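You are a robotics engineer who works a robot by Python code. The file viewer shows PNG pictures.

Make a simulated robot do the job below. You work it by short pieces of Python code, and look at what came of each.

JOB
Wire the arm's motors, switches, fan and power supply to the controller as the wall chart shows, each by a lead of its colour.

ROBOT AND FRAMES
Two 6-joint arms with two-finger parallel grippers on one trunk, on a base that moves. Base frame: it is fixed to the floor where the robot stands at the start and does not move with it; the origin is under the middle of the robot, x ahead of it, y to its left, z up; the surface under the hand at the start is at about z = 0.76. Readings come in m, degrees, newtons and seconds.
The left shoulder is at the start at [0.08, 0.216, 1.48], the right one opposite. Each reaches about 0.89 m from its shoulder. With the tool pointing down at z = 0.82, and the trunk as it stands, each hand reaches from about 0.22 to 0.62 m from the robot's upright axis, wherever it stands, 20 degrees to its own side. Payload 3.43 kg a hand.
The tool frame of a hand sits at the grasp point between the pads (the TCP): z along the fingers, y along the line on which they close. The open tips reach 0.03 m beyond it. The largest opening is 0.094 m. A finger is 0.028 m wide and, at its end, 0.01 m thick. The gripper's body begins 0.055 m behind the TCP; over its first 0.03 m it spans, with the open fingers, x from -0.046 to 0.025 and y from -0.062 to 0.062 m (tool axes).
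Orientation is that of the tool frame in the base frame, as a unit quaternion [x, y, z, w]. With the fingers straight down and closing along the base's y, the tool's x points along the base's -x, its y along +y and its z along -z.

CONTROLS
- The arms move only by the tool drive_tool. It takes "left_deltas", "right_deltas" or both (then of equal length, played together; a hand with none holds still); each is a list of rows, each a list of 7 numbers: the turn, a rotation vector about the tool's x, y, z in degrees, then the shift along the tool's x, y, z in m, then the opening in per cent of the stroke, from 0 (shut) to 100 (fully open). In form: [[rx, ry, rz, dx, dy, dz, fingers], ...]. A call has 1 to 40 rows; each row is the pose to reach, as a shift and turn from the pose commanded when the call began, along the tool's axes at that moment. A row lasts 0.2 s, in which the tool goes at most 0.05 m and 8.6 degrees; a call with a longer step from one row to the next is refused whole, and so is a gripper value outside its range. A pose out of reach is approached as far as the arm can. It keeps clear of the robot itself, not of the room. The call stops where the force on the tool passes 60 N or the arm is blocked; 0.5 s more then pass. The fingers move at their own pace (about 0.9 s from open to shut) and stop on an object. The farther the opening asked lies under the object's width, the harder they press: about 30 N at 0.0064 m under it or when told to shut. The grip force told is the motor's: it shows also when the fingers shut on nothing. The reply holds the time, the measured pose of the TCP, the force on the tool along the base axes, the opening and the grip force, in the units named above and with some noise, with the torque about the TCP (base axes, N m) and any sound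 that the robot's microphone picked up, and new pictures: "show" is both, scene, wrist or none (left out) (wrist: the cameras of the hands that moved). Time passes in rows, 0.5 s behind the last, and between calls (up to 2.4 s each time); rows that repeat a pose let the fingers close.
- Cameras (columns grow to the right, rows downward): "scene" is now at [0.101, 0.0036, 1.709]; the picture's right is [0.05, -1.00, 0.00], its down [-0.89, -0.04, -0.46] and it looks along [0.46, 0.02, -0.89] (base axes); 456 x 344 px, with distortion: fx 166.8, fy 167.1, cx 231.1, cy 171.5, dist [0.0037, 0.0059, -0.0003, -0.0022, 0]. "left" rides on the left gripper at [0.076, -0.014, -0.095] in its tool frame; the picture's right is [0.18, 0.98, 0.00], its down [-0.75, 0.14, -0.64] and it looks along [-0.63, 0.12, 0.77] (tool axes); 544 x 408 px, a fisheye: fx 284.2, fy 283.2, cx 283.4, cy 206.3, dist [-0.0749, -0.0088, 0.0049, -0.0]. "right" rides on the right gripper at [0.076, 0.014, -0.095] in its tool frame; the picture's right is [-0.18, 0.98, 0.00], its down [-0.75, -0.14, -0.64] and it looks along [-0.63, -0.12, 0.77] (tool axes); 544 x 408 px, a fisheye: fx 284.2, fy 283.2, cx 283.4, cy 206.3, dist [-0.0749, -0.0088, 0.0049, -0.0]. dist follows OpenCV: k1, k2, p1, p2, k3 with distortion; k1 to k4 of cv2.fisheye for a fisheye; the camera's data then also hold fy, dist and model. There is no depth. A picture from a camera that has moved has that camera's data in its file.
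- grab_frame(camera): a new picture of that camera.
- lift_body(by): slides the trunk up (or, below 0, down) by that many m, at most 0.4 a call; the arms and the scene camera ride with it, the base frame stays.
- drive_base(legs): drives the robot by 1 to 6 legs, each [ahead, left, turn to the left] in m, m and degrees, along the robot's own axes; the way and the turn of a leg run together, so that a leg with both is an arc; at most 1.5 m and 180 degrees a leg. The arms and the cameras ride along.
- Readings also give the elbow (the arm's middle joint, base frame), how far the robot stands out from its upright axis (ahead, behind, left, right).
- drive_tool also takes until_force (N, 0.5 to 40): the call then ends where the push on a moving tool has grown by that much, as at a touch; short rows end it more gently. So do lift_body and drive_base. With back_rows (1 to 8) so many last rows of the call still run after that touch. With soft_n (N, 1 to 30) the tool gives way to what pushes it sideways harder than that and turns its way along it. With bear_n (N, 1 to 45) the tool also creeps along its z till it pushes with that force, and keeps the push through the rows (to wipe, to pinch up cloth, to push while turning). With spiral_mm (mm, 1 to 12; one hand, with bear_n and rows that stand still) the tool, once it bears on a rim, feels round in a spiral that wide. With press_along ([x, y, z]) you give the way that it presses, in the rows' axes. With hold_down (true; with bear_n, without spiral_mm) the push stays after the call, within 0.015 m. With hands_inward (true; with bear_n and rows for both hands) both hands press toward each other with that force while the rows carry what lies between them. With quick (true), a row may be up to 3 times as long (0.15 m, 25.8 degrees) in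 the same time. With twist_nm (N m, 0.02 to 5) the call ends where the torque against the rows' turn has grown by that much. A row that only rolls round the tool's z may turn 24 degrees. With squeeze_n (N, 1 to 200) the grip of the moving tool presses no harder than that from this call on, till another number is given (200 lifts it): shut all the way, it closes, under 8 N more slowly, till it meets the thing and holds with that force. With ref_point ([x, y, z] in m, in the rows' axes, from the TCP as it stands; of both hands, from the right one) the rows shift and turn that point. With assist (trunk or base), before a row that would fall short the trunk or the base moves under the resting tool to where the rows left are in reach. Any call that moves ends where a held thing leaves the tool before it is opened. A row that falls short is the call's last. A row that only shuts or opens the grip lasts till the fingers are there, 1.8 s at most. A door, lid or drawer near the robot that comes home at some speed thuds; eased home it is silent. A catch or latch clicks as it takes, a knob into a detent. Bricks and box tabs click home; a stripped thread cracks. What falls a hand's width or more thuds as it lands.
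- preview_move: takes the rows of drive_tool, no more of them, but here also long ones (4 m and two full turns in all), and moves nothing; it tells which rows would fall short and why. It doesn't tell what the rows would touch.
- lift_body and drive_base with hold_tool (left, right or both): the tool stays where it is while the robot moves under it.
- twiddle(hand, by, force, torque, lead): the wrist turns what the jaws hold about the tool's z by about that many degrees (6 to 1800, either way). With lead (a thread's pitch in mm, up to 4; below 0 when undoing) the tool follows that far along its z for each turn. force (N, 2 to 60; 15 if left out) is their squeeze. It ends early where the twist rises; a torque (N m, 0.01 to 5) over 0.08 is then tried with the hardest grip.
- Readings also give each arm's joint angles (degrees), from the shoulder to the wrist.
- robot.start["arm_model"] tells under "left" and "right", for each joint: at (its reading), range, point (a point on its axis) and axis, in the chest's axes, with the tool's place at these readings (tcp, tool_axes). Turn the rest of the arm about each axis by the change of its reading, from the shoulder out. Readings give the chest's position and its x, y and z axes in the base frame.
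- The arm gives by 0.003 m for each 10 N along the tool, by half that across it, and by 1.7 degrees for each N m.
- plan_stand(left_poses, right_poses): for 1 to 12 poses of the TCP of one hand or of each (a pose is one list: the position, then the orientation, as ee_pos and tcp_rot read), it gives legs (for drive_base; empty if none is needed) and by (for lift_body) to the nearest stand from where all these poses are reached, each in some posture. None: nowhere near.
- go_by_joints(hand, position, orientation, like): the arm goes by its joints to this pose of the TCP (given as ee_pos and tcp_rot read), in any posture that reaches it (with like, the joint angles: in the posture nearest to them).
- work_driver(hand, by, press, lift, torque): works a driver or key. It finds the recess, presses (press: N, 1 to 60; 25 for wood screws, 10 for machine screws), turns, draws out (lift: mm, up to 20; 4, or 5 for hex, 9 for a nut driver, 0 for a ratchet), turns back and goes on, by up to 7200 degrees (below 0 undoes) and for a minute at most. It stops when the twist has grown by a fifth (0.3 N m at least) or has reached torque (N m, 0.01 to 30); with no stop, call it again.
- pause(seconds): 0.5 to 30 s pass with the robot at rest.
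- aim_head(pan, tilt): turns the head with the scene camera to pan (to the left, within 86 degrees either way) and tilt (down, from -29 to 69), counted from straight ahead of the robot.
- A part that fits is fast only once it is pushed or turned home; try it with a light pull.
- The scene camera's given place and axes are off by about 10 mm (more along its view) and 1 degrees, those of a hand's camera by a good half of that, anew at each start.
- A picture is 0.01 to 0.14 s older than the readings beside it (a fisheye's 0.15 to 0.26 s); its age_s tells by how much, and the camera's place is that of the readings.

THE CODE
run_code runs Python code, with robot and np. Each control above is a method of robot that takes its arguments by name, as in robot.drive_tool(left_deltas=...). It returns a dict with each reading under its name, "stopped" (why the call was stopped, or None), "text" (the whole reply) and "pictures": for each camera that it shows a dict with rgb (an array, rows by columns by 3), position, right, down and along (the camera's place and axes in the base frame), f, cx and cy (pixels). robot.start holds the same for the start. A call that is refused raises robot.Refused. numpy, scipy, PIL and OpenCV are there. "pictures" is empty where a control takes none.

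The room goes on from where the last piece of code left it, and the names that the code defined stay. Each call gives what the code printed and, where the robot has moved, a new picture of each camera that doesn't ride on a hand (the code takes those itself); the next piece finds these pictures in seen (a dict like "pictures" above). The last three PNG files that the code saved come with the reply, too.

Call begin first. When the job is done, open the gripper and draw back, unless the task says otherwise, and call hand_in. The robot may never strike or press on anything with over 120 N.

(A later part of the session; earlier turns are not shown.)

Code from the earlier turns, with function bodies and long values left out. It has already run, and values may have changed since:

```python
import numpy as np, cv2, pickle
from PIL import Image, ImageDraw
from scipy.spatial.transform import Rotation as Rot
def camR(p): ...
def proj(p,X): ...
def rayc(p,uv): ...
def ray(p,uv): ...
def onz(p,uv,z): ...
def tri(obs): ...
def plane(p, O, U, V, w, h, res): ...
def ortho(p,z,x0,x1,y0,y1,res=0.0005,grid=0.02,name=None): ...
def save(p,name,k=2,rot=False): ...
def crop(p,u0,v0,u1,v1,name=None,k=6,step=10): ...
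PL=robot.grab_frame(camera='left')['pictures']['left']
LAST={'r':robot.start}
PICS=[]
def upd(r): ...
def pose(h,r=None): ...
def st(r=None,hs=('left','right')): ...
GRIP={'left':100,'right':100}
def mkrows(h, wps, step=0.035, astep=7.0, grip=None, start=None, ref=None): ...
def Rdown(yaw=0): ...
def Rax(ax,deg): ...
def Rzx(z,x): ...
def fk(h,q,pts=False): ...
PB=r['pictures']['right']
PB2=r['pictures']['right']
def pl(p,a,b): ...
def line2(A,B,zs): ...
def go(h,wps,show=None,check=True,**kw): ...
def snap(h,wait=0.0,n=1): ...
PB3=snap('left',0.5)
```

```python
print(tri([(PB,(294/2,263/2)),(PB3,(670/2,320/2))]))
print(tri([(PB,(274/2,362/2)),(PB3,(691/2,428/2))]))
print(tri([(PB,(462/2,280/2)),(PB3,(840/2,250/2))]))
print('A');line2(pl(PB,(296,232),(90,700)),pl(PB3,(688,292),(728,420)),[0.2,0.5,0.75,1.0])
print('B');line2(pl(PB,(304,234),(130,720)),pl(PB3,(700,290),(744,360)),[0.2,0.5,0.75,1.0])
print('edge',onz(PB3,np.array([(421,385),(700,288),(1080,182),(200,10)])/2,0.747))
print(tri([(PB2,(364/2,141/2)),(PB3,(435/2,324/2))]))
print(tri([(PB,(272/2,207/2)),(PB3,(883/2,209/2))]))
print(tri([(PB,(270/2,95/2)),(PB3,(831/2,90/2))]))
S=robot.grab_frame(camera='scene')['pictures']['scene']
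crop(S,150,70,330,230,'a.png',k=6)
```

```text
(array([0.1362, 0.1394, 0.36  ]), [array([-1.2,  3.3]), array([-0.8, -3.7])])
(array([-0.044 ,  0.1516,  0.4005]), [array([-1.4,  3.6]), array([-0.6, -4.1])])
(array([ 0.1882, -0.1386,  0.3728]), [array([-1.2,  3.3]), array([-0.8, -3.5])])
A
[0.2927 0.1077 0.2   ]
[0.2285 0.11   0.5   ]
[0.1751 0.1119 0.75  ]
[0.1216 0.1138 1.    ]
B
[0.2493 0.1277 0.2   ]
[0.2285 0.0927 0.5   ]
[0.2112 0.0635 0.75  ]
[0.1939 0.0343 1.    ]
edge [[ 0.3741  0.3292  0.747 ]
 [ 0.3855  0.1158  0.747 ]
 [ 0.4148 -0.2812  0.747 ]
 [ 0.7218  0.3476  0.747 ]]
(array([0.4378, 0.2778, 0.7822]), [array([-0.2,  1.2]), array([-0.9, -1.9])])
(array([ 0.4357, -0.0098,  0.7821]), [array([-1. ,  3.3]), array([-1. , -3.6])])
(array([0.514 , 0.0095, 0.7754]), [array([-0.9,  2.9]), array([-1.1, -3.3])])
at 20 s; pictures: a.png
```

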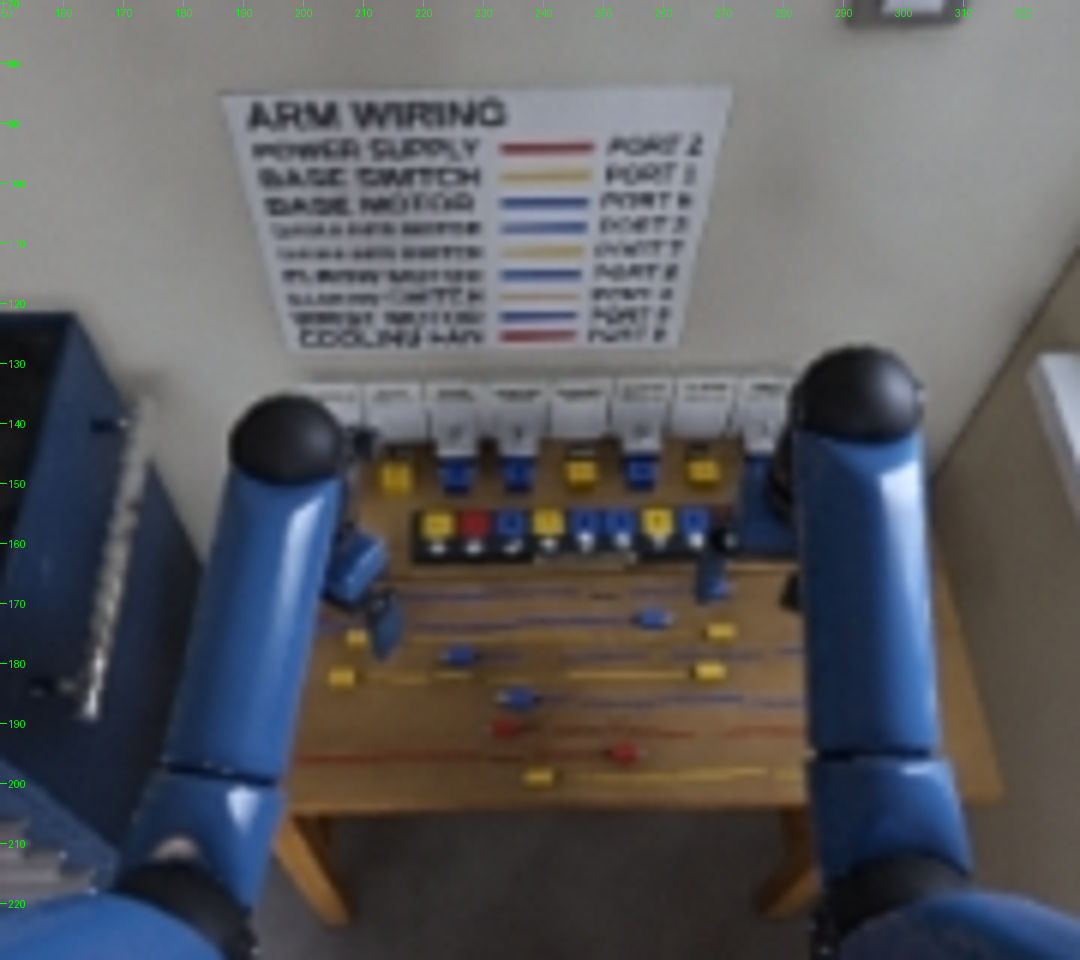

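```python
src3 = r'''
def Rz(d): return Rax([0,0,1],d)
def Ry(d): return Rax([0,1,0],d)
L1=np.hypot(0.1973,0.306);O1=np.degrees(np.arctan2(0.1973,0.3062))-26.94
L2=np.hypot(np.hypot(0.3009,0.0345),0.1024);O2=np.degrees(np.arctan2(np.hypot(0.3009,0.0345),-0.1024))-(26.94+88.37)
LIM=np.array([[-107,107],[-66,124],[2,147],[-164,164],[-115,115],[-172,172]])
def ik(h,p,R,base=None,flip=False):
    # base=(x,y,heading,chest z)
    if base is None:
        r=LAST['r'];c=np.array(r['chest position']);Rb=np.array(r['chest axes']).T
    else:
        c=np.array([base[0],base[1],base[3]]);Rb=Rz(base[2])
    s=1 if h=='left' else -1
    pc=Rb.T@(np.array(p)-c);Rc=Rb.T@R
    S=np.array([0.0796,s*0.2156,0]);W=pc-0.205*Rc[:,2]-S
    q1=np.degrees(np.arctan2(W[1],W[0]));rr=np.hypot(W[0],W[1]);D=np.linalg.norm(W)
    if D>L1+L2-1e-4: return None,-(D-L1-L2)*1000-1,None
    al=np.degrees(np.arctan2(rr,-W[2]))
    a1=al-np.degrees(np.arccos((L1**2+D**2-L2**2)/(2*L1*D)))
    a2=al+np.degrees(np.arccos((L2**2+D**2-L1**2)/(2*L2*D)))
    q2=a1-O1;phi=a2-O2;q4=phi-q2
    M=(Rz(q1)@Ry(-phi)).T@Rc@np.diag([-1.,1,-1])
    a,b,c7=Rot.from_matrix(M).as_euler('ZYZ',degrees=True)
    if flip: a,b,c7=(a+360)%360-180,-b,(c7+360)%360-180
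    q=np.array([s*q1,q2,q4,s*a,-b,s*c7])
    m=np.minimum(q-LIM[:,0],LIM[:,1]-q).min()
    E=c+Rb@(S+Rz(q1)@np.array([L1*np.sin(np.radians(a1)),0,-L1*np.cos(np.radians(a1))]))
    return q,m,E
def Rplug(a,t,th):
    # tool orientation that holds a plug with axis a (to the tip) and 'top' t, tilt th
    a=np.array(a,float);t=np.array(t,float);s,c=np.sin(np.radians(th)),np.cos(np.radians(th))
    return Rzx(a*s-t*c,a*c+t*s)
'''
open('lib3.py','w').write(src3); exec(src3)
np.set_printoptions(precision=3,suppress=True,linewidth=170)
for h in ('left','right'): print(ik(h,*pose(h)),LAST['r'][h+'_joint angles'],LAST['r'][h+'_elbow'])
Y=Rz(3.8)
def show(tag,h,p,R,b):
    q,m,E=ik(h,p,R,b); print(tag,h[0],None if q is None else q.round(0),round(m),None if E is None else E.round(2))
for b in [(0.12,-0.05,3.8,1.35),(0.12,-0.05,3.8,1.25)]:
    print(b)
    for nm,pp in [('B1L',(0.635,0.19)),('B2L',(0.595,0.26)),('B4L',(0.52,0.0)),('R2L',(0.42,0.29)),('Y3L',(0.43,-0.02))]:
        R=Rplug(Y@[0,1,0],[0,0,1],60); show(nm,'right',np.array([*pp,0.76])-0.03*R[:,2],R,b)
    for nm,pp in [('B1R',(0.66,-0.2)),('B4R',(0.54,-0.39)),('Y3R',(0.46,-0.41)),('R2R',(0.46,-0.1))]:
        R=Rplug(Y@[0,-1,0],[0,0,1],60); show(nm,'left',np.array([*pp,0.76])-0.03*R[:,2],R,b)
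    for nm,pp in [('P1',(0.711,0.106)),('P9',(0.733,-0.22)),('D1',(0.783,0.235)),('D3',(0.79,0.09)),('D8',(0.815,-0.27)),('D9',(0.82,-0.34))]:
        for tn,t in (('fromL',[0,1,0]),('fromR',[0,-1,0]),('front',[-1,0,0])):
            R=Rplug([0,0,-1],Y@t,60)
            for h in ('left','right'): show(nm+tn,h,np.array([*pp,0.81])-0.03*R[:,2],R,b)
```

```text
(array([  -6.014,   11.503,   94.816,   -0.138, -106.403,  155.958]), np.float64(8.59716434460853), array([0.187, 0.203, 1.132])) [-6.3, 11.5, 0.0, 94.8, -0.2, -106.4, 156.3] [0.1838, 0.2035, 1.132]
(array([  -3.267,   15.944,   95.91 ,    0.144, -112.179,    3.321]), np.float64(2.820757207590731), array([ 0.214, -0.21 ,  1.142])) [-3.3, 15.7, 0.0, 96.3, 0.1, -112.3, 3.5] [0.2142, -0.2069, 1.1412]
(0.12, -0.05, 3.8, 1.35)
B1L r None -5 None
B2L r None -10 None
B4L r [ -6.  -2.  79.  62. -78.  81.] 37 [ 0.24 -0.26  0.99]
R2L r [-54.  13.  60.  62. -35. 103.] 53 [ 0.28 -0.16  1.01]
Y3L r [ -5. -16.  92.  62. -78.  80.] 37 [ 0.15 -0.27  0.99]
B1R l [-24.  36.  22.  73. -56.  70.] 20 [0.41 0.09 1.08]
B4R l None -1 None
Y3R l [-59.  24.  44.  68. -29.  98.] 42 [0.29 0.02 1.03]
R2R l [-18. -11.  87.  63. -68.  87.] 47 [0.16 0.18 0.99]
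P1fromL l [  2.  28.  62.  30. -91. -92.] 24 [0.39 0.19 1.05]
P1fromL r None -83 None
P1fromR l [-23.  38.  45. -28. -95. 113.] 20 [0.42 0.09 1.09]
P1fromR r [-22.  38.  45.  29. -73. -74.] 42 [ 0.44 -0.15  1.09]
P1front l [-14.   9.  90.  -7. -70.  15.] 45 [0.28 0.15 1.  ]
P1front r [-39.  28.  62. -20. -68.  43.] 47 [ 0.36 -0.12  1.05]
P9fromL l None -10 None
P9fromL r [-13.  31.  57. -29. -95. 102.] 20 [ 0.42 -0.2   1.06]
P9fromR l None -142 None
P9fromR r [  12.   31.   58.   29.  -95. -101.] 20 [ 0.43 -0.29  1.06]
P9front l [-47.  46.  30. -26. -57.  57.] 28 [ 0.4  -0.02  1.13]
P9front r [ -1.   7.  92.  -0. -70.   1.] 45 [ 0.3  -0.25  1.  ]
D1fromL l None -20 None
D1fromL r None -213 None
D1fromR l None -12 None
D1fromR r None -85 None
D1front l [  3.  21.  74.   2. -65.  -3.] 50 [0.35 0.19 1.03]
D1front r None -62 None
D3fromL l None -4 None
D3fromL r None -126 None
D3fromR l None -44 None
D3fromR r None -30 None
D3front l [-14.  23.  70.  -8. -64.  16.] 51 [0.36 0.14 1.03]
D3front r [-33.  41.  40. -19. -57.  40.] 38 [ 0.43 -0.1   1.1 ]
D8fromL l None -95 None
D8fromL r None -8 None
D8fromR l None -229 None
D8fromR r None -25 None
D8front l None -77 None
D8front r [  6.  21.  73.   3. -65.  -7.] 50 [ 0.38 -0.27  1.03]
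D9fromL l None -130 None
D9fromL r None -5 None
D9fromR l None -276 None
D9fromR r None -45 None
D9front l None -123 None
D9front r [ 14.  23.  70.   8. -64. -16.] 51 [ 0.39 -0.29  1.03]
(0.12, -0.05, 3.8, 1.25)
B1L r [-26.  25.  61.  59. -66. 100.] 49 [ 0.38 -0.17  0.94]
B2L r [-35.  26.  59.  57. -58. 105.] 57 [ 0.36 -0.14  0.94]
B4L r [ -6.  -5. 100.  60. -87.  98.] 28 [ 0.22 -0.26  0.89]
R2L r [-54.   9.  84.  44. -48. 127.] 45 [ 0.26 -0.18  0.9 ]
Y3L r [ -5. -20. 113.  60. -87.  95.] 28 [ 0.13 -0.27  0.9 ]
B1R l [-24.  23.  64.  59. -68. 100.] 47 [0.35 0.11 0.93]
B4R l [-50.  24.  63.  50. -46. 117.] 55 [0.31 0.04 0.93]
Y3R l [-59.  17.  73.  42. -42. 130.] 42 [0.27 0.05 0.91]
R2R l [-18. -14. 108.  58. -77. 103.] 38 [0.14 0.18 0.89]
P1fromL l [   2.   29.   79.   31. -106.  -83.] 9 [0.39 0.19 0.95]
P1fromL r None -44 None
P1fromR l [ -23.   37.   66.  -30. -112.  104.] 3 [0.42 0.09 0.98]
P1fromR r [-22.  36.  66.  28. -90. -64.] 25 [ 0.43 -0.15  0.98]
P1front l [-14.  12. 104.  -7. -87.  12.] 28 [0.3  0.15 0.9 ]
P1front r [-39.  29.  79. -19. -84.  37.] 31 [ 0.37 -0.12  0.95]
P9fromL l [-31.  46.  49.  26. -79. -61.] 36 [0.44 0.04 1.02]
P9fromL r [ -13.   31.   75.  -31. -111.   93.] 4 [ 0.42 -0.2   0.96]
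P9fromR l None -106 None
P9fromR r [  12.   31.   76.   31. -110.  -92.] 5 [ 0.43 -0.29  0.96]
P9front l [-47.  41.  57. -22. -78.  47.] 37 [ 0.38 -0.01  1.  ]
P9front r [ -1.  11. 106.  -0. -87.   1.] 28 [ 0.32 -0.25  0.9 ]
D1fromL l [  13.   49.   42.   29.  -98. -101.] 17 [0.47 0.26 1.04]
D1fromL r None -181 None
D1fromR l [ -9.  47.  47. -30. -98.  96.] 17 [0.47 0.15 1.03]
D1fromR r None -46 None
D1front l [  3.  23.  89.   1. -82.  -3.] 33 [0.36 0.19 0.93]
D1front r None -23 None
D3fromL l [ -0.  44.  52.  30. -95. -87.] 20 [0.46 0.19 1.02]
D3fromL r None -90 None
D3fromR l None -3 None
D3fromR r [-18.  53.  34.  29. -79. -76.] 32 [ 0.5  -0.14  1.06]
D3front l [-14.  25.  86.  -7. -81.  13.] 34 [0.37 0.14 0.94]
D3front r [-33.  38.  63. -16. -76.  33.] 39 [ 0.42 -0.11  0.99]
D8fromL l None -57 None
D8fromL r [ -6.  45.  50. -30. -98.  93.] 17 [ 0.49 -0.21  1.02]
D8fromR l None -197 None
D8fromR r [  16.   51.   39.   29.  -98. -104.] 17 [ 0.51 -0.32  1.05]
D8front l None -38 None
D8front r [  6.  23.  89.   3. -82.  -6.] 33 [ 0.39 -0.27  0.93]
D9fromL l None -94 None
D9fromL r [  0.  44.  52. -30. -95.  87.] 20 [ 0.49 -0.24  1.02]
D9fromR l None -246 None
D9fromR r None -4 None
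D9front l None -87 None
D9front r [ 14.  25.  85.   7. -81. -13.] 34 [ 0.4  -0.29  0.94]
at 20 s; pictures: none, as the robot has not moved
```

```python
Rf=Ry(-25)@Rdown(0)
print(Rf[:,2])
go('left',[([0.50,0.17,0.98],Rdown(75)),([0.50,0.17,0.99],Rdown(0)),([0.52,0.19,1.05],Rf)])
go('right',[([0.52,-0.19,1.05],Rf)])
r=upd(robot.drive_base(legs=[[0.12,-0.055,3.6]],until_force=10))
print(r['text'])
```

```text
[ 0.423  0.    -0.906]
clock: 30.8
left_ee_pos: [0.629, 0.1714, 1.0505]
left_tcp_rot: [-0.03, 0.976, 0.005, 0.215]
left_wrist_force: [0.1, 0.7, 0.3]
left_torque: [0.02, -0.02, 0.01]
left_gripper_width: 0.094
left_gripper_force: 0.1
left_joint angles: [-3.9, 3.6, 0.0, 114.4, -1.5, -93.2, 3.4]
left_elbow: [0.2465, 0.1643, 1.1215]
right_ee_pos: [0.6484, -0.2066, 1.0502]
right_tcp_rot: [-0.032, 0.975, 0.007, 0.22]
right_wrist_force: [0.0, -0.1, -0.4]
right_torque: [0.01, 0.0, 0.01]
right_gripper_width: 0.0942
right_gripper_force: 0.1
right_joint angles: [-4.4, 2.4, 0.0, 115.5, -1.9, -92.6, 3.9]
right_elbow: [0.2646, -0.2557, 1.1202]
trunk travel left (down, up): [-0.811, 0.029]
robot x, y, heading: [0.1224, -0.0524, 3.8]
stands out: [0.548, 0.402, 0.351, 0.353]
chest position: [0.1183, -0.0521, 1.4792]
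chest axes: [[0.9979, 0.0641, 0.0004], [-0.0641, 0.9979, -0.0005], [-0.0005, 0.0004, 1.0]]
head pan, tilt: [2.9, 62.5]
at 31 s; pictures: scene
```

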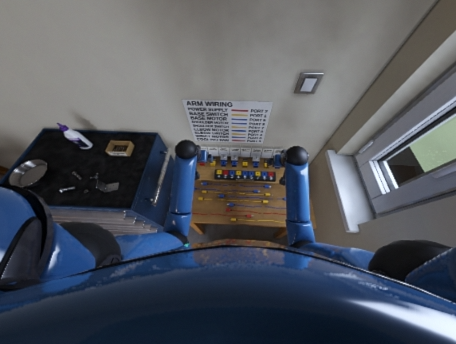

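```python
Y=Rz(3.8)
def Rt(pitch,yaw=0,roll=0):
    # tool leaned forward by pitch, heading yaw
    return Rz(3.8+yaw)@Ry(-pitch)@Rdown(0)@Rz(roll)
go('right',[([0.66,-0.08,1.08],Rt(70,0))])
C1=snap('right',0.5); save(C1,'a.png',rot=True); st()
go('right',[([0.68,-0.08,0.95],Rt(40,0))])
C2=snap('right',0.5); save(C2,'b.png',rot=True); st()
```

```text
left p [0.63  0.171 1.051] z [ 0.419  0.023 -0.907] x [-0.906 -0.056 -0.42 ] F [0.1, 0.2, 0.2] w 0.094 0.1 q [-3.9, 3.6, 0.0, 114.4, -1.5, -93.2, 3.4]
right p [ 0.661 -0.08   1.079] z [ 0.937  0.063 -0.343] x [-0.342 -0.024 -0.939] F [-0.2, 0.6, 1.0] w 0.0942 0.1 q [-29.7, -7.6, 0.0, 110.4, -42.0, -43.8, 43.9]
stopped None clock 33.2 base [0.1225, -0.0524, 3.8] chest [0.12, -0.052, 1.4807]
left p [0.63  0.171 1.051] z [ 0.419  0.023 -0.907] x [-0.906 -0.056 -0.42 ] F [-0.9, 0.9, 0.2] w 0.094 0.1 q [-3.9, 3.6, 0.0, 114.4, -1.5, -93.2, 3.4]
right p [ 0.681 -0.081  0.952] z [ 0.64   0.044 -0.767] x [-0.765 -0.05  -0.642] F [0.5, -0.1, -0.7] w 0.0942 0.1 q [-23.6, 3.3, 0.0, 91.5, -17.3, -58.5, 27.7]
stopped None clock 35.2 base [0.1225, -0.0524, 3.8] chest [0.1202, -0.052, 1.4807]
at 35 s; pictures: scene, a.png, b.png
```

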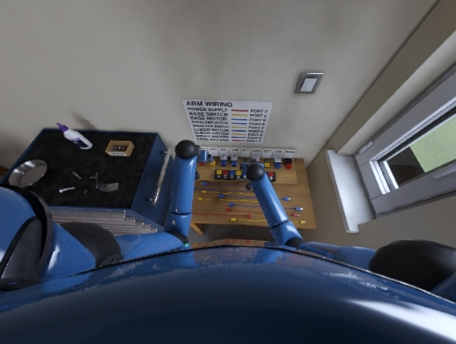

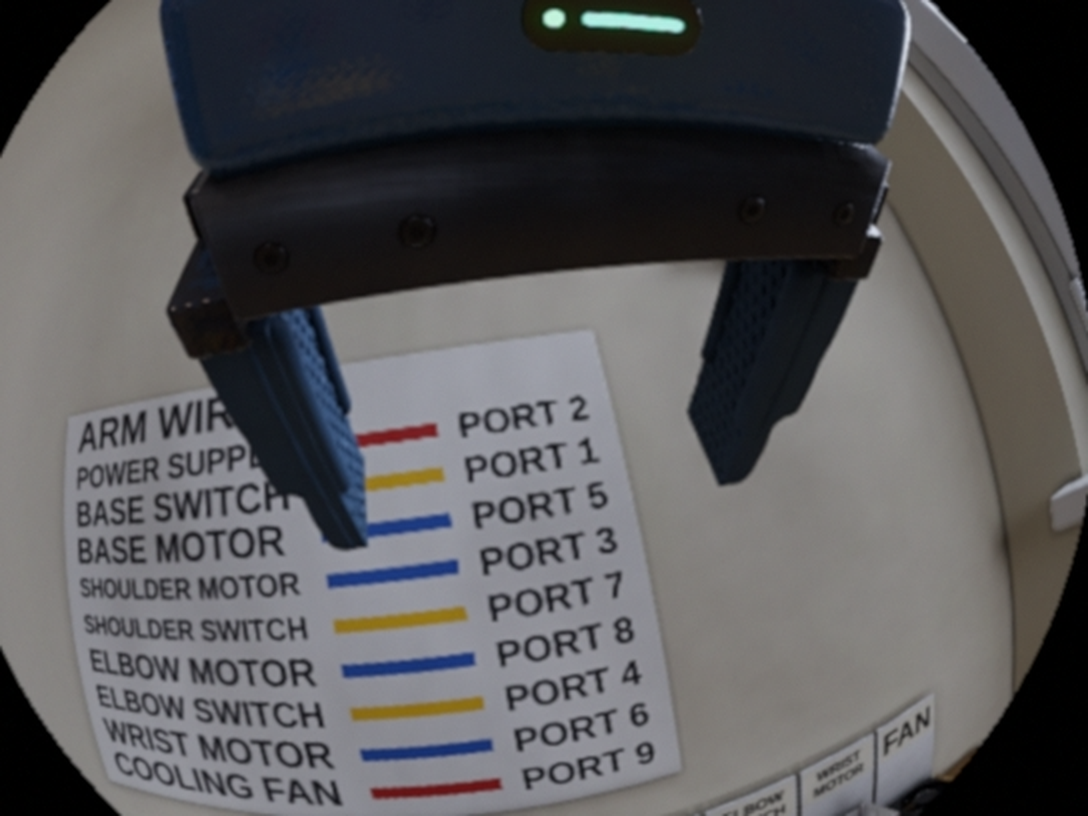

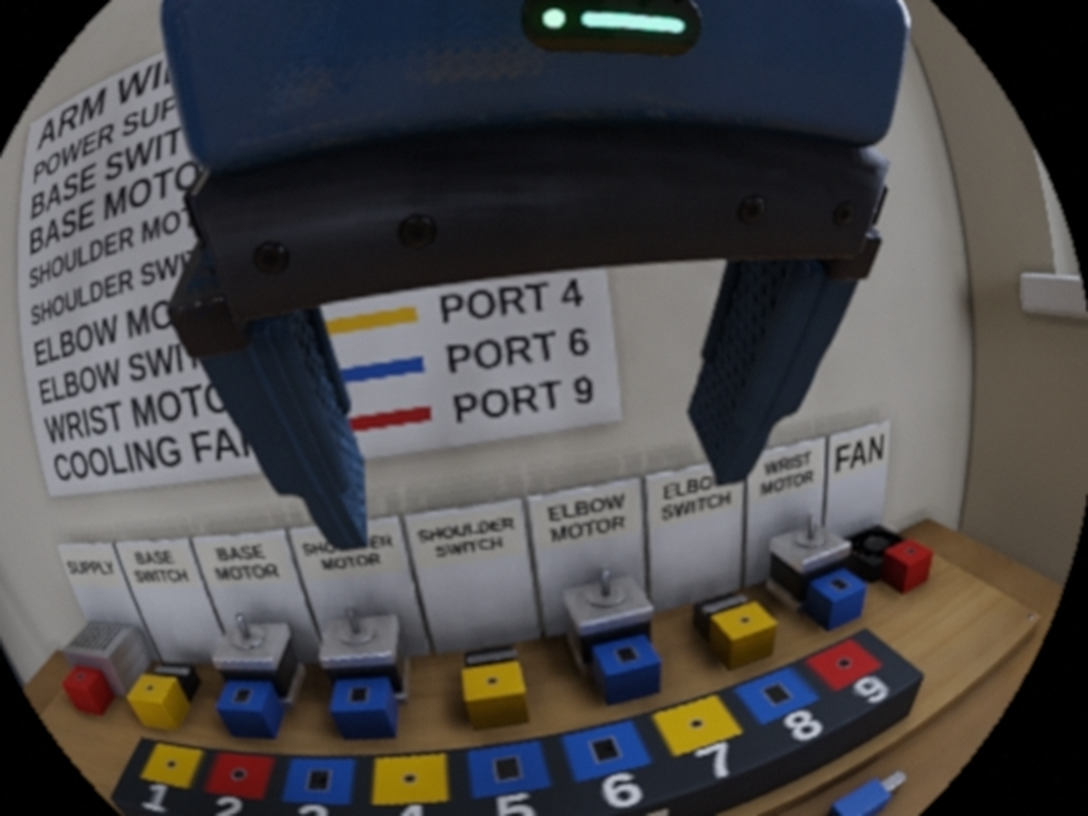

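```python
go('right',[([0.66,-0.12,1.05],Rt(25,0))])
r=upd(robot.lift_body(by=-0.17)); st()
go('right',[([0.76,-0.10,0.90],Rt(8,0))])
C3=snap('right',0.5); save(C3,'a.png',rot=True); st()
go('left',[([0.74,0.13,0.90],Rt(8,0))])
C4=snap('left',0.5); save(C4,'b.png',rot=True); st()
```

```text
left p [0.63  0.171 0.882] z [ 0.419  0.023 -0.907] x [-0.906 -0.056 -0.42 ] F [0.3, -0.7, 0.3] w 0.094 0.1 q [-3.9, 3.7, 0.0, 114.5, -1.5, -93.3, 3.4]
right p [ 0.657 -0.119  0.88 ] z [ 0.427  0.025 -0.904] x [-0.902 -0.056 -0.428] F [0.3, 0.3, -0.5] w 0.0942 0.0 q [-17.7, 7.1, 0.0, 109.8, -7.5, -92.7, 15.8]
stopped None clock 39.0 base [0.1225, -0.0524, 3.8] chest [0.1202, -0.0531, 1.3103]
left p [0.63  0.172 0.879] z [ 0.419  0.023 -0.907] x [-0.906 -0.056 -0.42 ] F [-0.9, -0.3, 0.8] w 0.094 0.0 q [-3.9, 3.6, 0.0, 114.4, -1.5, -93.2, 3.4]
right p [ 0.758 -0.1    0.901] z [ 0.135  0.01  -0.991] x [-0.989 -0.063 -0.136] F [-0.1, 0.9, -0.3] w 0.0942 0.2 q [-13.6, 33.2, 0.0, 77.3, -1.8, -103.0, 13.0]
stopped None clock 40.9 base [0.1225, -0.0524, 3.8] chest [0.1208, -0.0519, 1.3097]
left p [0.739 0.13  0.901] z [ 0.141  0.01  -0.99 ] x [-0.988 -0.061 -0.142] F [-0.6, -0.7, -0.6] w 0.094 0.0 q [-8.1, 30.8, 0.0, 81.6, -1.3, -104.2, 7.6]
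right p [ 0.758 -0.1    0.9  ] z [ 0.135  0.01  -0.991] x [-0.989 -0.063 -0.136] F [-0.5, 0.0, -0.4] w 0.0942 0.1 q [-13.6, 33.2, 0.0, 77.3, -1.8, -103.0, 13.0]
stopped None clock 42.7 base [0.1225, -0.0524, 3.8] chest [0.1218, -0.052, 1.3093]
at 43 s; pictures: scene, a.png, b.png
```

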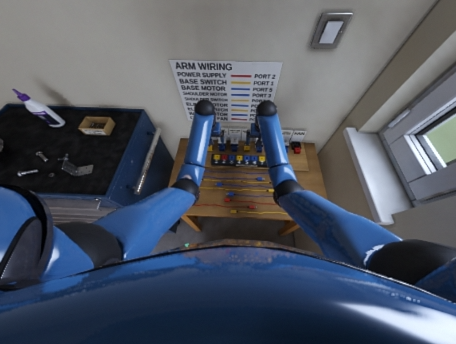

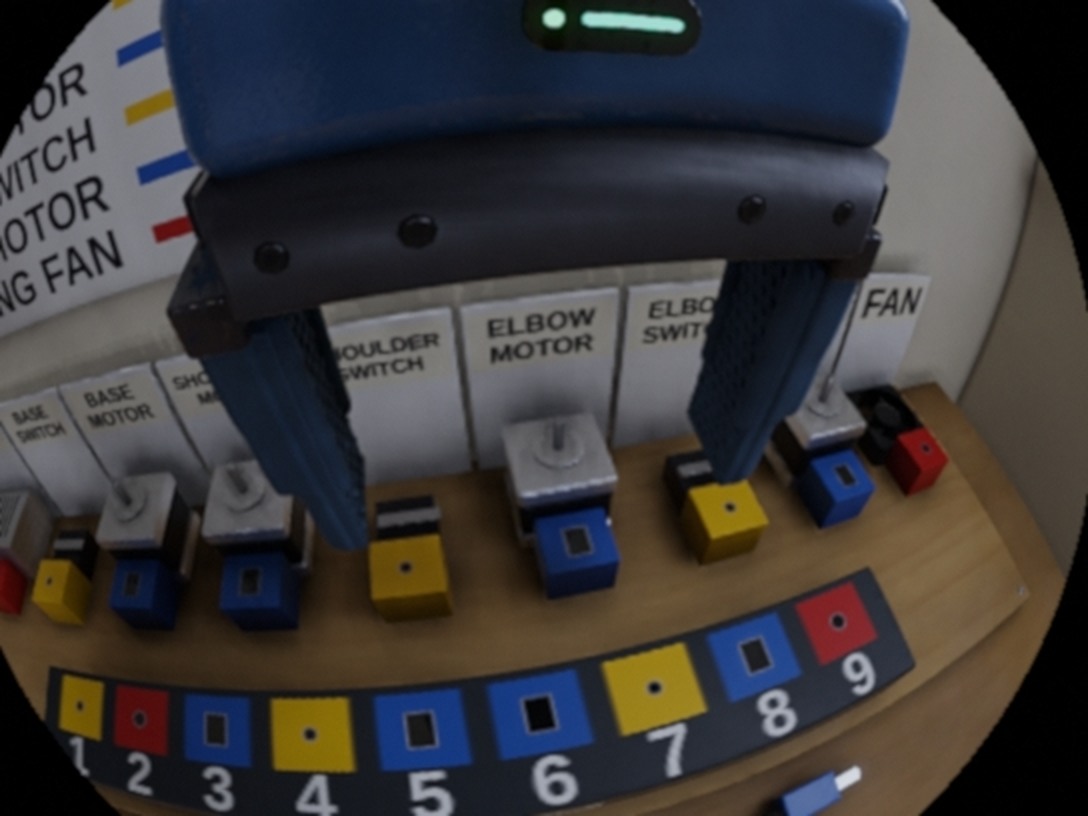

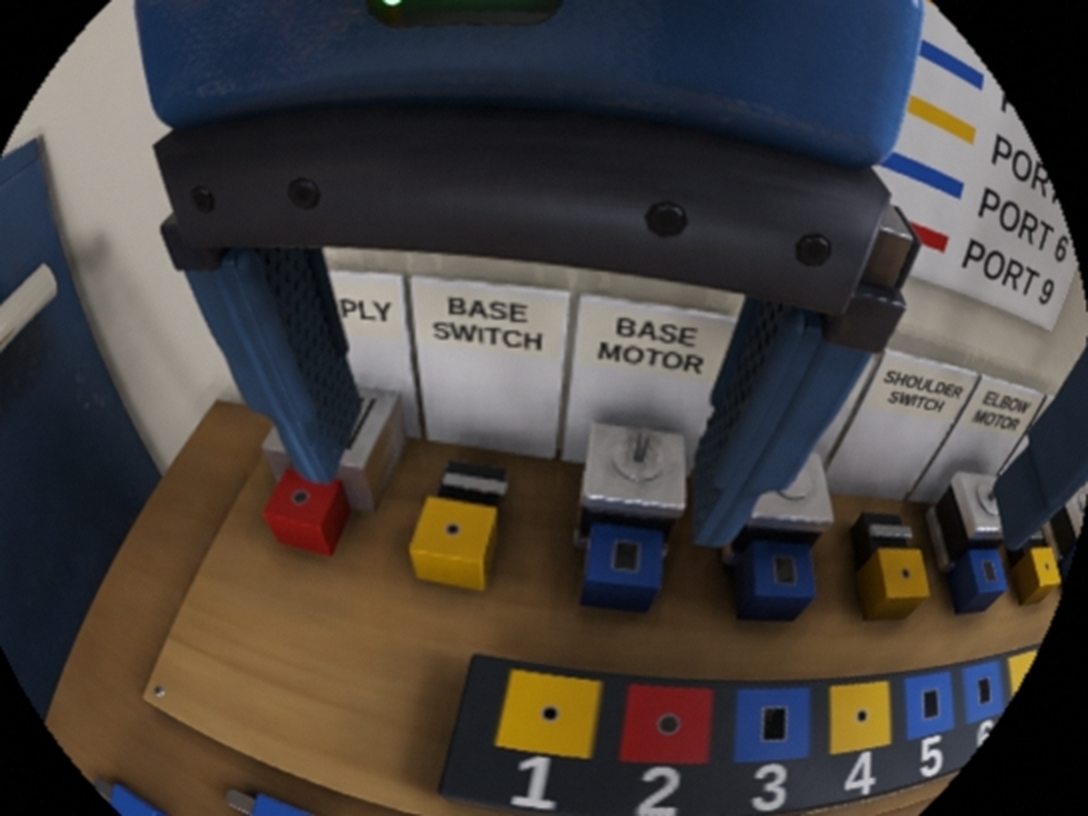

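```python
def ur(x,y): return (543.25-x/2,407.25-y/2)
def T(tag,*o):
    X,e=tri([(p,ur(*xy)) for p,xy in o]); print(tag,X.round(4),[tuple(map(float,a)) for a in e]); return X
T('P1',(C2,(172,764)),(C3,(80,706)),(C4,(550,713)))
T('P4',(C2,(410,778)),(C3,(310,734)),(C4,(861,716)))
T('P6',(C2,(606,749)),(C3,(540,713)),(C4,(984,689)))
T('P9',(C2,(844,663)),(C3,(838,621)))
T('D2',(C2,(149,688)),(C3,(49,581)),(C4,(452,529)))
T('D5',(C2,(492,681)),(C3,(406,567)),(C4,(905,574)))
T('D9',(C2,(915,552)),(C3,(925,448)))
T('motor3 fl',(C2,(212,667)),(C3,(98,540)),(C4,(581,500)))
T('motor3 fr',(C2,(277,666)),(C3,(160,541)),(C4,(686,504)))
T('motor3 shaft',(C2,(241,617)),(C3,(112,483)),(C4,(643,433)))
T('sign2 tr',(C2,(186,537)),(C3,(54,385)),(C4,(570,292)))
T('sign5 tr',(C2,(523,499)),(C3,(451,308)),(C4,(978,372)))
T('chart br',(C2,(621,420)),(C4,(1052,330)))
T('screw',(C3,(1021,592)),(C2,(1031,617)))
print(tri([(PL,(780/2,333/2)),(C4,ur(45,280))]))
print(tri([(PL,(541/2,233/2)),(C4,ur(159,692))]))
S2=seen['scene']
print('cab corner',tri([(S,(163,122)),(S2,(143,109))]),tri([(PL,(768/2,335/2)),(S,(174,136))]))
print(tri([(PB2,(230/2,183/2)),(S,(165,189)),(S2,(137,192))]))
```

```text
P1 [0.709 0.106 0.792] [(0.6, -2.3), (1.0, 1.6), (-2.5, 1.4)]
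P4 [ 0.716 -0.018  0.794] [(0.1, -2.0), (1.0, 1.4), (-1.3, 0.8)]
P6 [ 0.722 -0.1    0.795] [(0.2, -1.2), (0.5, 1.7), (-0.6, -0.2)]
P9 [ 0.727 -0.219  0.799] [(0.3, -0.2), (-0.5, 0.2)]
D2 [0.782 0.166 0.783] [(0.6, -1.7), (0.7, 2.2), (-1.6, -0.2)]
D5 [ 0.793 -0.054  0.788] [(0.0, -1.1), (0.7, 2.2), (-0.4, -0.7)]
D9 [ 0.812 -0.345  0.785] [(0.8, -0.9), (-1.1, 0.7)]
motor3 fl [0.803 0.115 0.795] [(0.3, -0.2), (-0.0, 0.6), (-0.2, -0.4)]
motor3 fr [0.807 0.07  0.796] [(0.5, -0.2), (0.3, 3.8), (0.1, -3.9)]
motor3 shaft [0.824 0.094 0.819] [(1.8, -1.0), (-0.7, 3.1), (-1.2, -2.0)]
sign2 tr [0.857 0.135 0.86 ] [(0.6, -0.7), (0.2, 2.8), (-0.5, -2.4)]
sign5 tr [ 0.867 -0.084  0.862] [(0.7, 0.1), (-0.3, 3.6), (0.3, -3.0)]
chart br [ 0.888 -0.151  0.897] [(0.0, 1.6), (0.5, -1.4)]
screw [ 0.699 -0.383  0.769] [(-0.5, 0.3), (0.4, -0.5)]
(array([0.716, 0.415, 0.877]), [array([-22.9,  39.1]), array([ 30.8, -44.9])])
(array([0.656, 0.267, 0.772]), [array([-0.2, -0.7]), array([0.2, 1.2])])
cab corner (array([0.779, 0.43 , 0.986]), [array([ 0.1, -0.4]), array([-0.1,  0.4])]) (array([0.444, 0.203, 1.276]), [array([-1615.3,   779.6]), array([1.4, 0.8])])
(array([0.421, 0.375, 0.885]), [array([5.7, 3.7]), array([-0.8, -2.5]), array([-0.5, -0.5])])
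at 43 s; pictures: none, as the robot has not moved
```

```python
def pathok(h,wps,ref=None,start=None,base=None):
    p0,R0=start if start is not None else pose(h)
    rows=mkrows(h,wps,start=(p0,R0),ref=ref)
    ms=[];qs=[]
    for r in rows:
        q,m,E=ik(h,p0+R0@r[3:6],R0@Rot.from_rotvec(np.radians(r[:3])).as_matrix(),base); ms.append(m);qs.append(q)
    return round(min(ms)),len(rows),None if qs[-1] is None else qs[-1].round(0)
go('right',[([0.66,-0.16,0.90],Rt(10,0))],grip=20)
w=[([0.62,0.15,0.93],Rt(20,-30)),([0.60,0.04,0.95],Rt(60,-75))]
print(pathok('left',w))
go('left',w)
G1=snap('left',0.5); save(G1,'a.png',rot=True); st()
```

```text
(6, 14, array([  3.,   3., 112.,  58., -93., -62.]))
left p [0.603 0.039 0.952] z [ 0.28  -0.819 -0.501] x [-0.17   0.472 -0.865] F [0.0, 0.8, 0.3] w 0.094 0.1 q [2.6, 3.5, 0.0, 112.2, 57.8, -92.8, -61.3]
right p [ 0.662 -0.159  0.898] z [ 0.171  0.012 -0.985] x [-0.983 -0.067 -0.171] F [0.3, -0.3, 0.2] w 0.0192 0.1 q [-10.1, 15.5, 0.0, 104.9, -1.9, -110.6, 9.1]
stopped None clock 47.8 base [0.1225, -0.0524, 3.8] chest [0.1195, -0.0523, 1.3098]
at 48 s; pictures: scene, a.png
```

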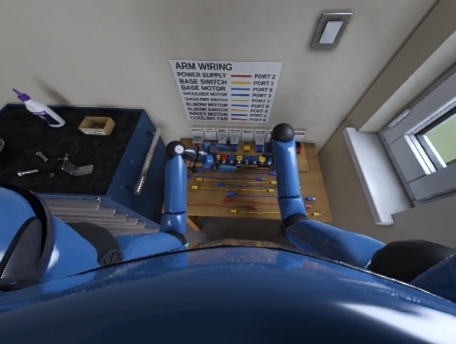

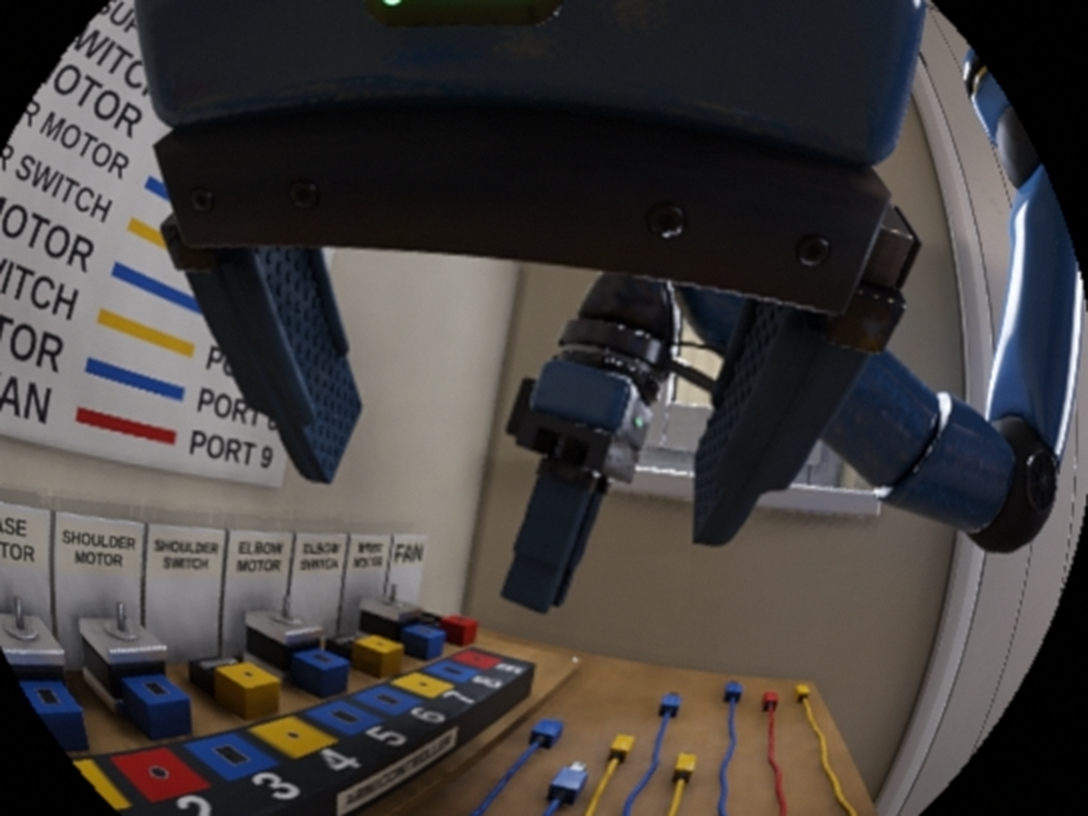

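```python
go('left',[([0.585,0.03,0.985],Rt(68,-86))])
G2=snap('left',0.5); st()
def toolview(p,h,name,r=None,yoff=0,res=0.0004,x0=-0.08,x1=0.14,z0=-0.24,z1=0.07):
    c,R=pose(h,r or p['r'])
    im=plane(p,c+R@[x0,yoff,z0],R[:,0],R[:,2],x1-x0,z1-z0,res).copy()
    for x in np.arange(np.ceil(x0/0.02)*0.02,x1,0.02):
        u=int(round((x-x0)/res)); cv2.putText(im,'%d'%round(x*1000),(u-10,12),0,0.35,(255,255,0),1)
        for z in np.arange(np.ceil(z0/0.02)*0.02,z1,0.02):
            v=int(round((z-z0)/res)); cv2.circle(im,(u,v),1,(0,255,0),-1); cv2.putText(im,'%d'%round(z*1000),(0,v+4),0,0.35,(255,255,0),1)
    if name: Image.fromarray(im).save(name)
    return im
save(G2,'a.png',rot=True)
toolview(G2,'right','b.png',yoff=0.01);
```

```text
left p [0.584 0.032 0.986] z [ 0.131 -0.918 -0.374] x [-0.046  0.371 -0.928] F [0.0, 0.1, -0.6] w 0.094 0.1 q [4.3, 5.8, 0.0, 110.8, 70.0, -99.6, -65.4]
right p [ 0.662 -0.159  0.898] z [ 0.171  0.012 -0.985] x [-0.983 -0.067 -0.171] F [-0.9, 0.0, -0.7] w 0.0192 0.0 q [-10.1, 15.5, 0.0, 104.9, -1.9, -110.6, 9.1]
stopped None clock 49.0 base [0.1225, -0.0524, 3.8] chest [0.1196, -0.0522, 1.3098]
at 49 s; pictures: scene, a.png, b.png
```

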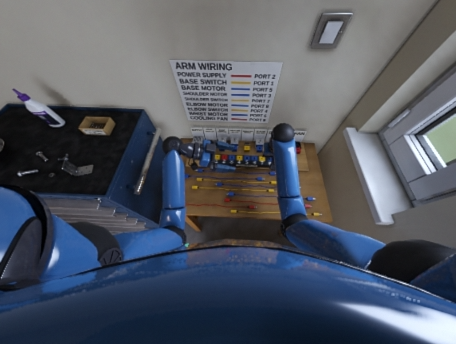

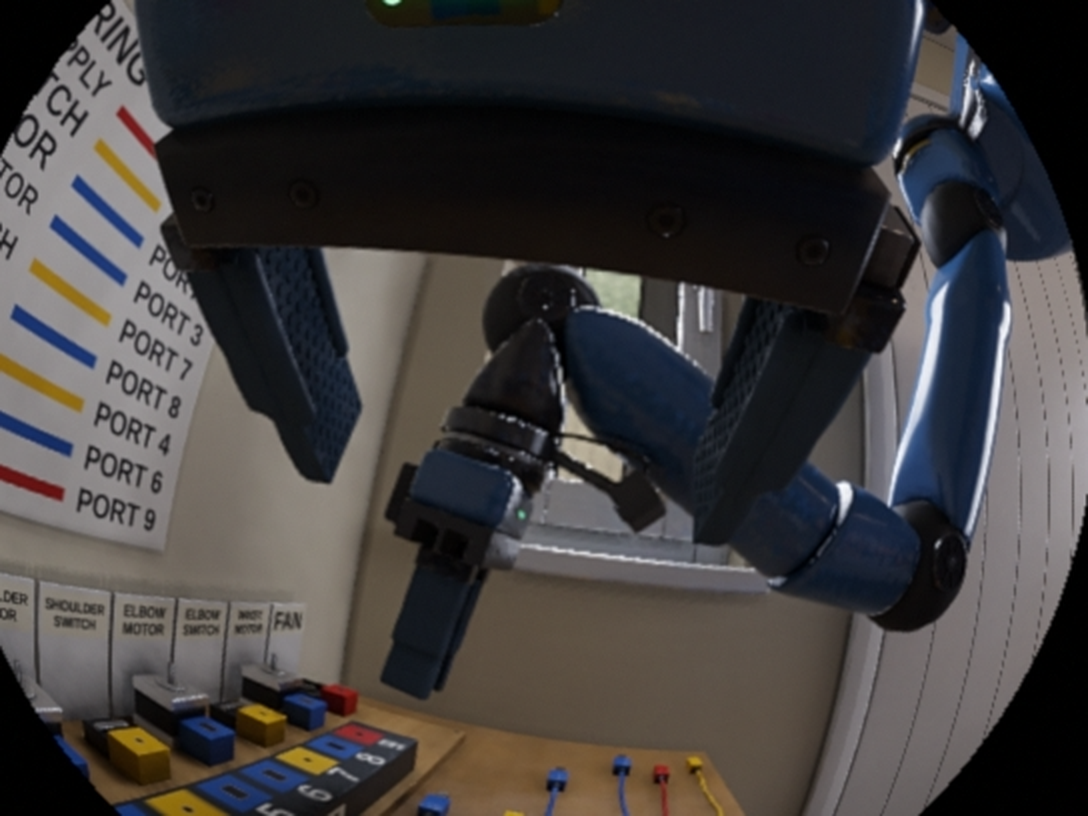

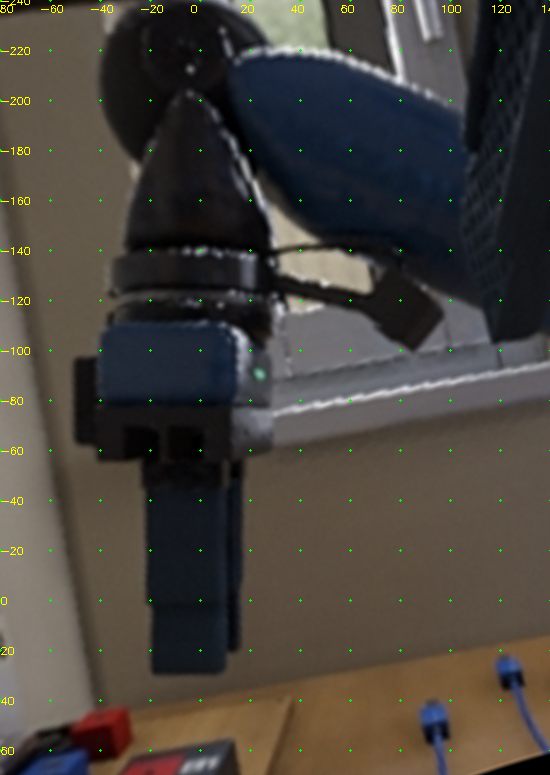

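```python
src4 = r'''
Y=Rz(3.8)
def B(u,v,z): return Y@np.array([u,v,z],float)
def TF(X): return np.array(X)@Y
def boxpts(x0,x1,y0,y1,z0,z1,d=0.012):
    g=[np.linspace(a,b,max(2,int(np.ceil(abs(b-a)/d))+1)) for a,b in ((x0,x1),(y0,y1),(z0,z1))]
    P=np.stack(np.meshgrid(*g,indexing='ij'),-1); m=np.ones(P.shape[:3],bool); m[1:-1,1:-1,1:-1]=False
    return P[m]
def handpts(w):
    F=[];
    for s in (1,-1):
        F.append(boxpts(-.014,.014,s*w/2,s*(w/2+.010),0,.03,0.005)); F.append(boxpts(-.014,.014,s*w/2,s*(w/2+.017),-.055,0,0.008))
    F=np.vstack(F)
    Bd=np.vstack([boxpts(-.046,.025,-.062,.062,-.11,-.055),boxpts(.065,.10,-.03,.03,-.135,-.09)])
    zs=np.linspace(-.11,-.205,6); W=np.c_[0*zs,0*zs,zs]
    P=np.vstack([F,Bd,W]); rad=np.r_[np.zeros(len(F)+len(Bd)),[.035]*5,.042]
    kind=np.r_[np.zeros(len(F)),np.ones(len(Bd)+6)]
    return P,rad,kind
ENV={'table':(0.39,0.88,-0.62,0.31,0.70,0.752),'board':(0.668,0.87,-0.44,0.235,0.7,0.768),'ctrl':(0.68,0.735,-0.295,0.085,0.7,0.793),
 'dsock':(0.774,0.81,-0.415,0.205,0.7,0.788),'dev':(0.809,0.86,-0.42,0.215,0.7,0.80),'shaft':(0.824,0.836,-0.35,0.05,0.7,0.822),
 'signs':(0.857,0.88,-0.44,0.23,0.7,0.865),'wall':(0.875,1.2,-2,2,0,3),'cab':(0.25,0.88,0.385,1.2,0,1.0),'handle':(0.38,0.80,0.325,0.39,0.86,0.94),'rwall':(0,1,-2,-0.66,0,3)}
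def armpts(h,p,R,w,base=None):
    P,rad,kind=handpts(w); P=p+P@R.T
    q,m,E=ik(h,p,R,base)
    if E is not None:
        W=p-0.205*R[:,2]; s=np.linspace(0,1,9)[:,None]
        if base is None:
            r=LAST['r'];c=np.array(r['chest position']);Rb=np.array(r['chest axes']).T
        else: c=np.array([base[0],base[1],base[3]]);Rb=Rz(base[2])
        S=c+Rb@[0.0796,0.2156 if h=='left' else -0.2156,0]
        A=np.vstack([E+(W-E)*s,S+(E-S)*s]); P=np.vstack([P,A]); rad=np.r_[rad,[0.055]*7,0.048,0.042,[0.055]*9]; kind=np.r_[kind,[2]*18]
    return P,rad,kind,m
from scipy.spatial import cKDTree
def other(h): return 'left' if h=='right' else 'right'
def clear(h,p,R,w=None,base=None,oth=True):
    if w is None: w=GRIP[h]*0.00094
    P,rad,kind,m=armpts(h,p,R,w,base); Q=TF(P); out={}
    best=[(9,''),(9,'')]
    for k,b in ENV.items():
        lo=np.array(b[0::2]);hi=np.array(b[1::2])
        dd=np.maximum(lo-Q,Q-hi); d=np.linalg.norm(np.maximum(dd,0),axis=1)+np.minimum(dd.max(1),0)-rad
        for j,mk in enumerate((kind==0,kind>0)):
            if d[mk].min()<best[j][0]: best[j]=(d[mk].min(),k)
    do=9
    if oth:
        o=other(h); P2,r2,k2,_=armpts(o,*pose(o),GRIP[o]*0.00094,base)
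        do=(np.linalg.norm(P[:,None]-P2[None,::1],axis=2)-rad[:,None]-r2[None,::1]).min()
    return m,best[0],best[1],do
def chk(h,wps,ref=None,start=None,base=None,w=None,oth=True):
    p0,R0=start if start is not None else pose(h)
    rows=mkrows(h,wps,start=(p0,R0),ref=ref)
    cs=[clear(h,p0+R0@r[3:6],R0@Rot.from_rotvec(np.radians(r[:3])).as_matrix(),w,base,oth) for r in rows]
    f=min(c[1] for c in cs);b=min(c[2] for c in cs)
    return dict(n=len(rows),joint=round(min(c[0] for c in cs)),fing=round(f[0]*1000,1),fw=f[1],body=round(b[0]*1000),bw=b[1],oth=round(min(c[3] for c in cs)*1000))
def mv(h,wps,fmin=8,bmin=10,omin=15,**kw):
    w=None if 'grip' not in kw else max(kw['grip'],GRIP[h])*0.00094
    c=chk(h,wps,ref=kw.get('ref'),w=w)
    if c['joint']<0.5 or c['fing']<fmin or c['body']<bmin or c['oth']<omin: raise RuntimeError(str(c))
    if c['n']>38:
        if len(wps)==1:
            p0,R0=pose(h);p1,R1=wps[0];ref=np.array(kw.get('ref',(0,0,0)),float)
            Rm=R0@Rot.from_rotvec(Rot.from_matrix(R0.T@R1).as_rotvec()/2).as_matrix()
            wps=[((p0+R0@ref+np.array(p1)+R1@ref)/2-Rm@ref,Rm),wps[0]]
        k=len(wps)//2
        r=mv(h,wps[:k],fmin,bmin,omin,**kw)
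        if r['stopped']: return r
        return mv(h,wps[k:],fmin,bmin,omin,**kw)
    return go(h,wps,**kw)
def Rt(pitch,yaw=0,roll=0): return Rz(3.8+yaw)@Ry(-pitch)@Rdown(0)@Rz(roll)
CAMOFF={'left':np.array([0.076,-0.014,-0.095]),'right':np.array([0.076,0.014,-0.095])}
def lookpose(h,T,R,d,ang=22):
    s=1 if h=='left' else -1
    a=np.radians(ang); dr=np.array([-np.sin(a)*0.983,s*np.sin(a)*0.184,np.cos(a)])
    return np.array(T)-d*(R@dr)-R@CAMOFF[h],R
'''
open('lib4.py','w').write(src4); exec(src4)
mv('left',[(B(0.60,0.10,0.98),Rt(45,-45)),(B(0.58,0.20,0.98),Rt(25,0))])
views={'right':[],'left':[]}
for h,vs in (('right',[(-0.05,5,0,.2),(-0.10,0,45,.2),(-0.05,25,85,.21),(-0.2,20,80,.19),(-0.2,0,85,.24),(-0.27,25,30,.2),(-0.3,10,0,.19),(-0.2,45,0,.22),(-0.25,5,-45,.2),(-0.27,20,-85,.2),(-0.15,5,-80,.23),(-0.15,25,-30,.25)]),
             ('left',[(-0.05,5,0,.2),(-0.0,0,-45,.2),(-0.05,25,-85,.21),(0.05,20,-80,.19),(0.05,0,-85,.24),(0.1,25,-30,.2),(0.12,10,0,.19),(0.05,45,0,.22),(0.10,5,45,.2),(0.1,20,85,.2),(0.0,5,80,.23),(0.0,25,30,.25)])):
    prev=pose(h)
    for v,pi,ya,d in vs:
        w=lookpose(h,B(0.74,v,0.79),Rt(pi,ya),d)
        print(h,v,pi,ya,TF(w[0]),chk(h,[w],start=prev,w=0.094,oth=(h=='right')))
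        prev=w;views[h].append(w)
```

```text
right -0.05 5 0 [ 0.734 -0.05   0.88 ] {'n': 6, 'joint': 5, 'fing': np.float64(56.2), 'fw': 'ctrl', 'body': 100, 'bw': 'wall', 'oth': 157}
right -0.1 0 45 [ 0.742 -0.098  0.88 ] {'n': 7, 'joint': 12, 'fing': np.float64(42.8), 'fw': 'shaft', 'body': 57, 'bw': 'wall', 'oth': 166}
right -0.05 25 85 [ 0.736 -0.093  0.88 ] {'n': 7, 'joint': 13, 'fing': np.float64(39.3), 'fw': 'shaft', 'body': 58, 'bw': 'wall', 'oth': 202}
right -0.2 20 80 [ 0.737 -0.222  0.868] {'n': 4, 'joint': 14, 'fing': np.float64(34.0), 'fw': 'shaft', 'body': 73, 'bw': 'wall', 'oth': 249}
right -0.2 0 85 [ 0.736 -0.212  0.918] {'n': 3, 'joint': 2, 'fing': np.float64(43.9), 'fw': 'shaft', 'body': 72, 'bw': 'wall', 'oth': 306}
right -0.27 25 30 [ 0.709 -0.288  0.873] {'n': 9, 'joint': 4, 'fing': np.float64(46.9), 'fw': 'ctrl', 'body': 74, 'bw': 'wall', 'oth': 312}
right -0.3 10 0 [ 0.732 -0.301  0.871] {'n': 5, 'joint': 15, 'fing': np.float64(46.0), 'fw': 'ctrl', 'body': 107, 'bw': 'wall', 'oth': 321}
right -0.2 45 0 [ 0.659 -0.199  0.864] {'n': 6, 'joint': 19, 'fing': np.float64(39.7), 'fw': 'ctrl', 'body': 104, 'bw': 'table', 'oth': 271}
right -0.25 5 -45 [ 0.736 -0.246  0.88 ] {'n': 9, 'joint': 10, 'fing': np.float64(39.6), 'fw': 'ctrl', 'body': 66, 'bw': 'wall', 'oth': 273}
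right -0.27 20 -85 [ 0.737 -0.241  0.876] {'n': 7, 'joint': 10, 'fing': np.float64(36.7), 'fw': 'shaft', 'body': 66, 'bw': 'wall', 'oth': 259}
right -0.15 5 -80 [ 0.739 -0.131  0.907] {'n': 4, 'joint': 6, 'fing': np.float64(41.8), 'fw': 'shaft', 'body': 68, 'bw': 'wall', 'oth': 186}
right -0.15 25 -30 [ 0.679 -0.111  0.907] {'n': 8, 'joint': 6, 'fing': np.float64(66.7), 'fw': 'shaft', 'body': 75, 'bw': 'wall', 'oth': 136}
left -0.05 5 0 [ 0.734 -0.05   0.88 ] {'n': 9, 'joint': 2, 'fing': np.float64(56.2), 'fw': 'ctrl', 'body': 100, 'bw': 'wall', 'oth': 9000}
left -0.0 0 -45 [ 0.742 -0.002  0.88 ] {'n': 7, 'joint': 11, 'fing': np.float64(42.8), 'fw': 'shaft', 'body': 57, 'bw': 'wall', 'oth': 9000}
left -0.05 25 -85 [ 0.736 -0.007  0.88 ] {'n': 7, 'joint': 12, 'fing': np.float64(39.3), 'fw': 'shaft', 'body': 58, 'bw': 'wall', 'oth': 9000}
left 0.05 20 -80 [0.737 0.072 0.868] {'n': 3, 'joint': 15, 'fing': np.float64(36.0), 'fw': 'shaft', 'body': 73, 'bw': 'wall', 'oth': 9000}
left 0.05 0 -85 [0.736 0.062 0.918] {'n': 3, 'joint': 3, 'fing': np.float64(46.7), 'fw': 'shaft', 'body': 72, 'bw': 'wall', 'oth': 9000}
left 0.1 25 -30 [0.709 0.118 0.873] {'n': 9, 'joint': 4, 'fing': np.float64(46.9), 'fw': 'ctrl', 'body': 74, 'bw': 'wall', 'oth': 9000}
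left 0.12 10 0 [0.732 0.121 0.871] {'n': 5, 'joint': 15, 'fing': np.float64(46.0), 'fw': 'ctrl', 'body': 107, 'bw': 'wall', 'oth': 9000}
left 0.05 45 0 [0.659 0.049 0.864] {'n': 6, 'joint': 19, 'fing': np.float64(39.7), 'fw': 'ctrl', 'body': 104, 'bw': 'table', 'oth': 9000}
left 0.1 5 45 [0.736 0.096 0.88 ] {'n': 9, 'joint': 10, 'fing': np.float64(41.8), 'fw': 'ctrl', 'body': 66, 'bw': 'wall', 'oth': 9000}
left 0.1 20 85 [0.737 0.071 0.876] {'n': 7, 'joint': 9, 'fing': np.float64(39.1), 'fw': 'shaft', 'body': 66, 'bw': 'wall', 'oth': 9000}
left 0.0 5 80 [ 0.739 -0.019  0.907] {'n': 3, 'joint': 7, 'fing': np.float64(43.8), 'fw': 'shaft', 'body': 68, 'bw': 'wall', 'oth': 9000}
left 0.0 25 30 [ 0.679 -0.039  0.907] {'n': 8, 'joint': 7, 'fing': np.float64(66.7), 'fw': 'shaft', 'body': 75, 'bw': 'wall', 'oth': 9000}
at 52 s; pictures: scene
```

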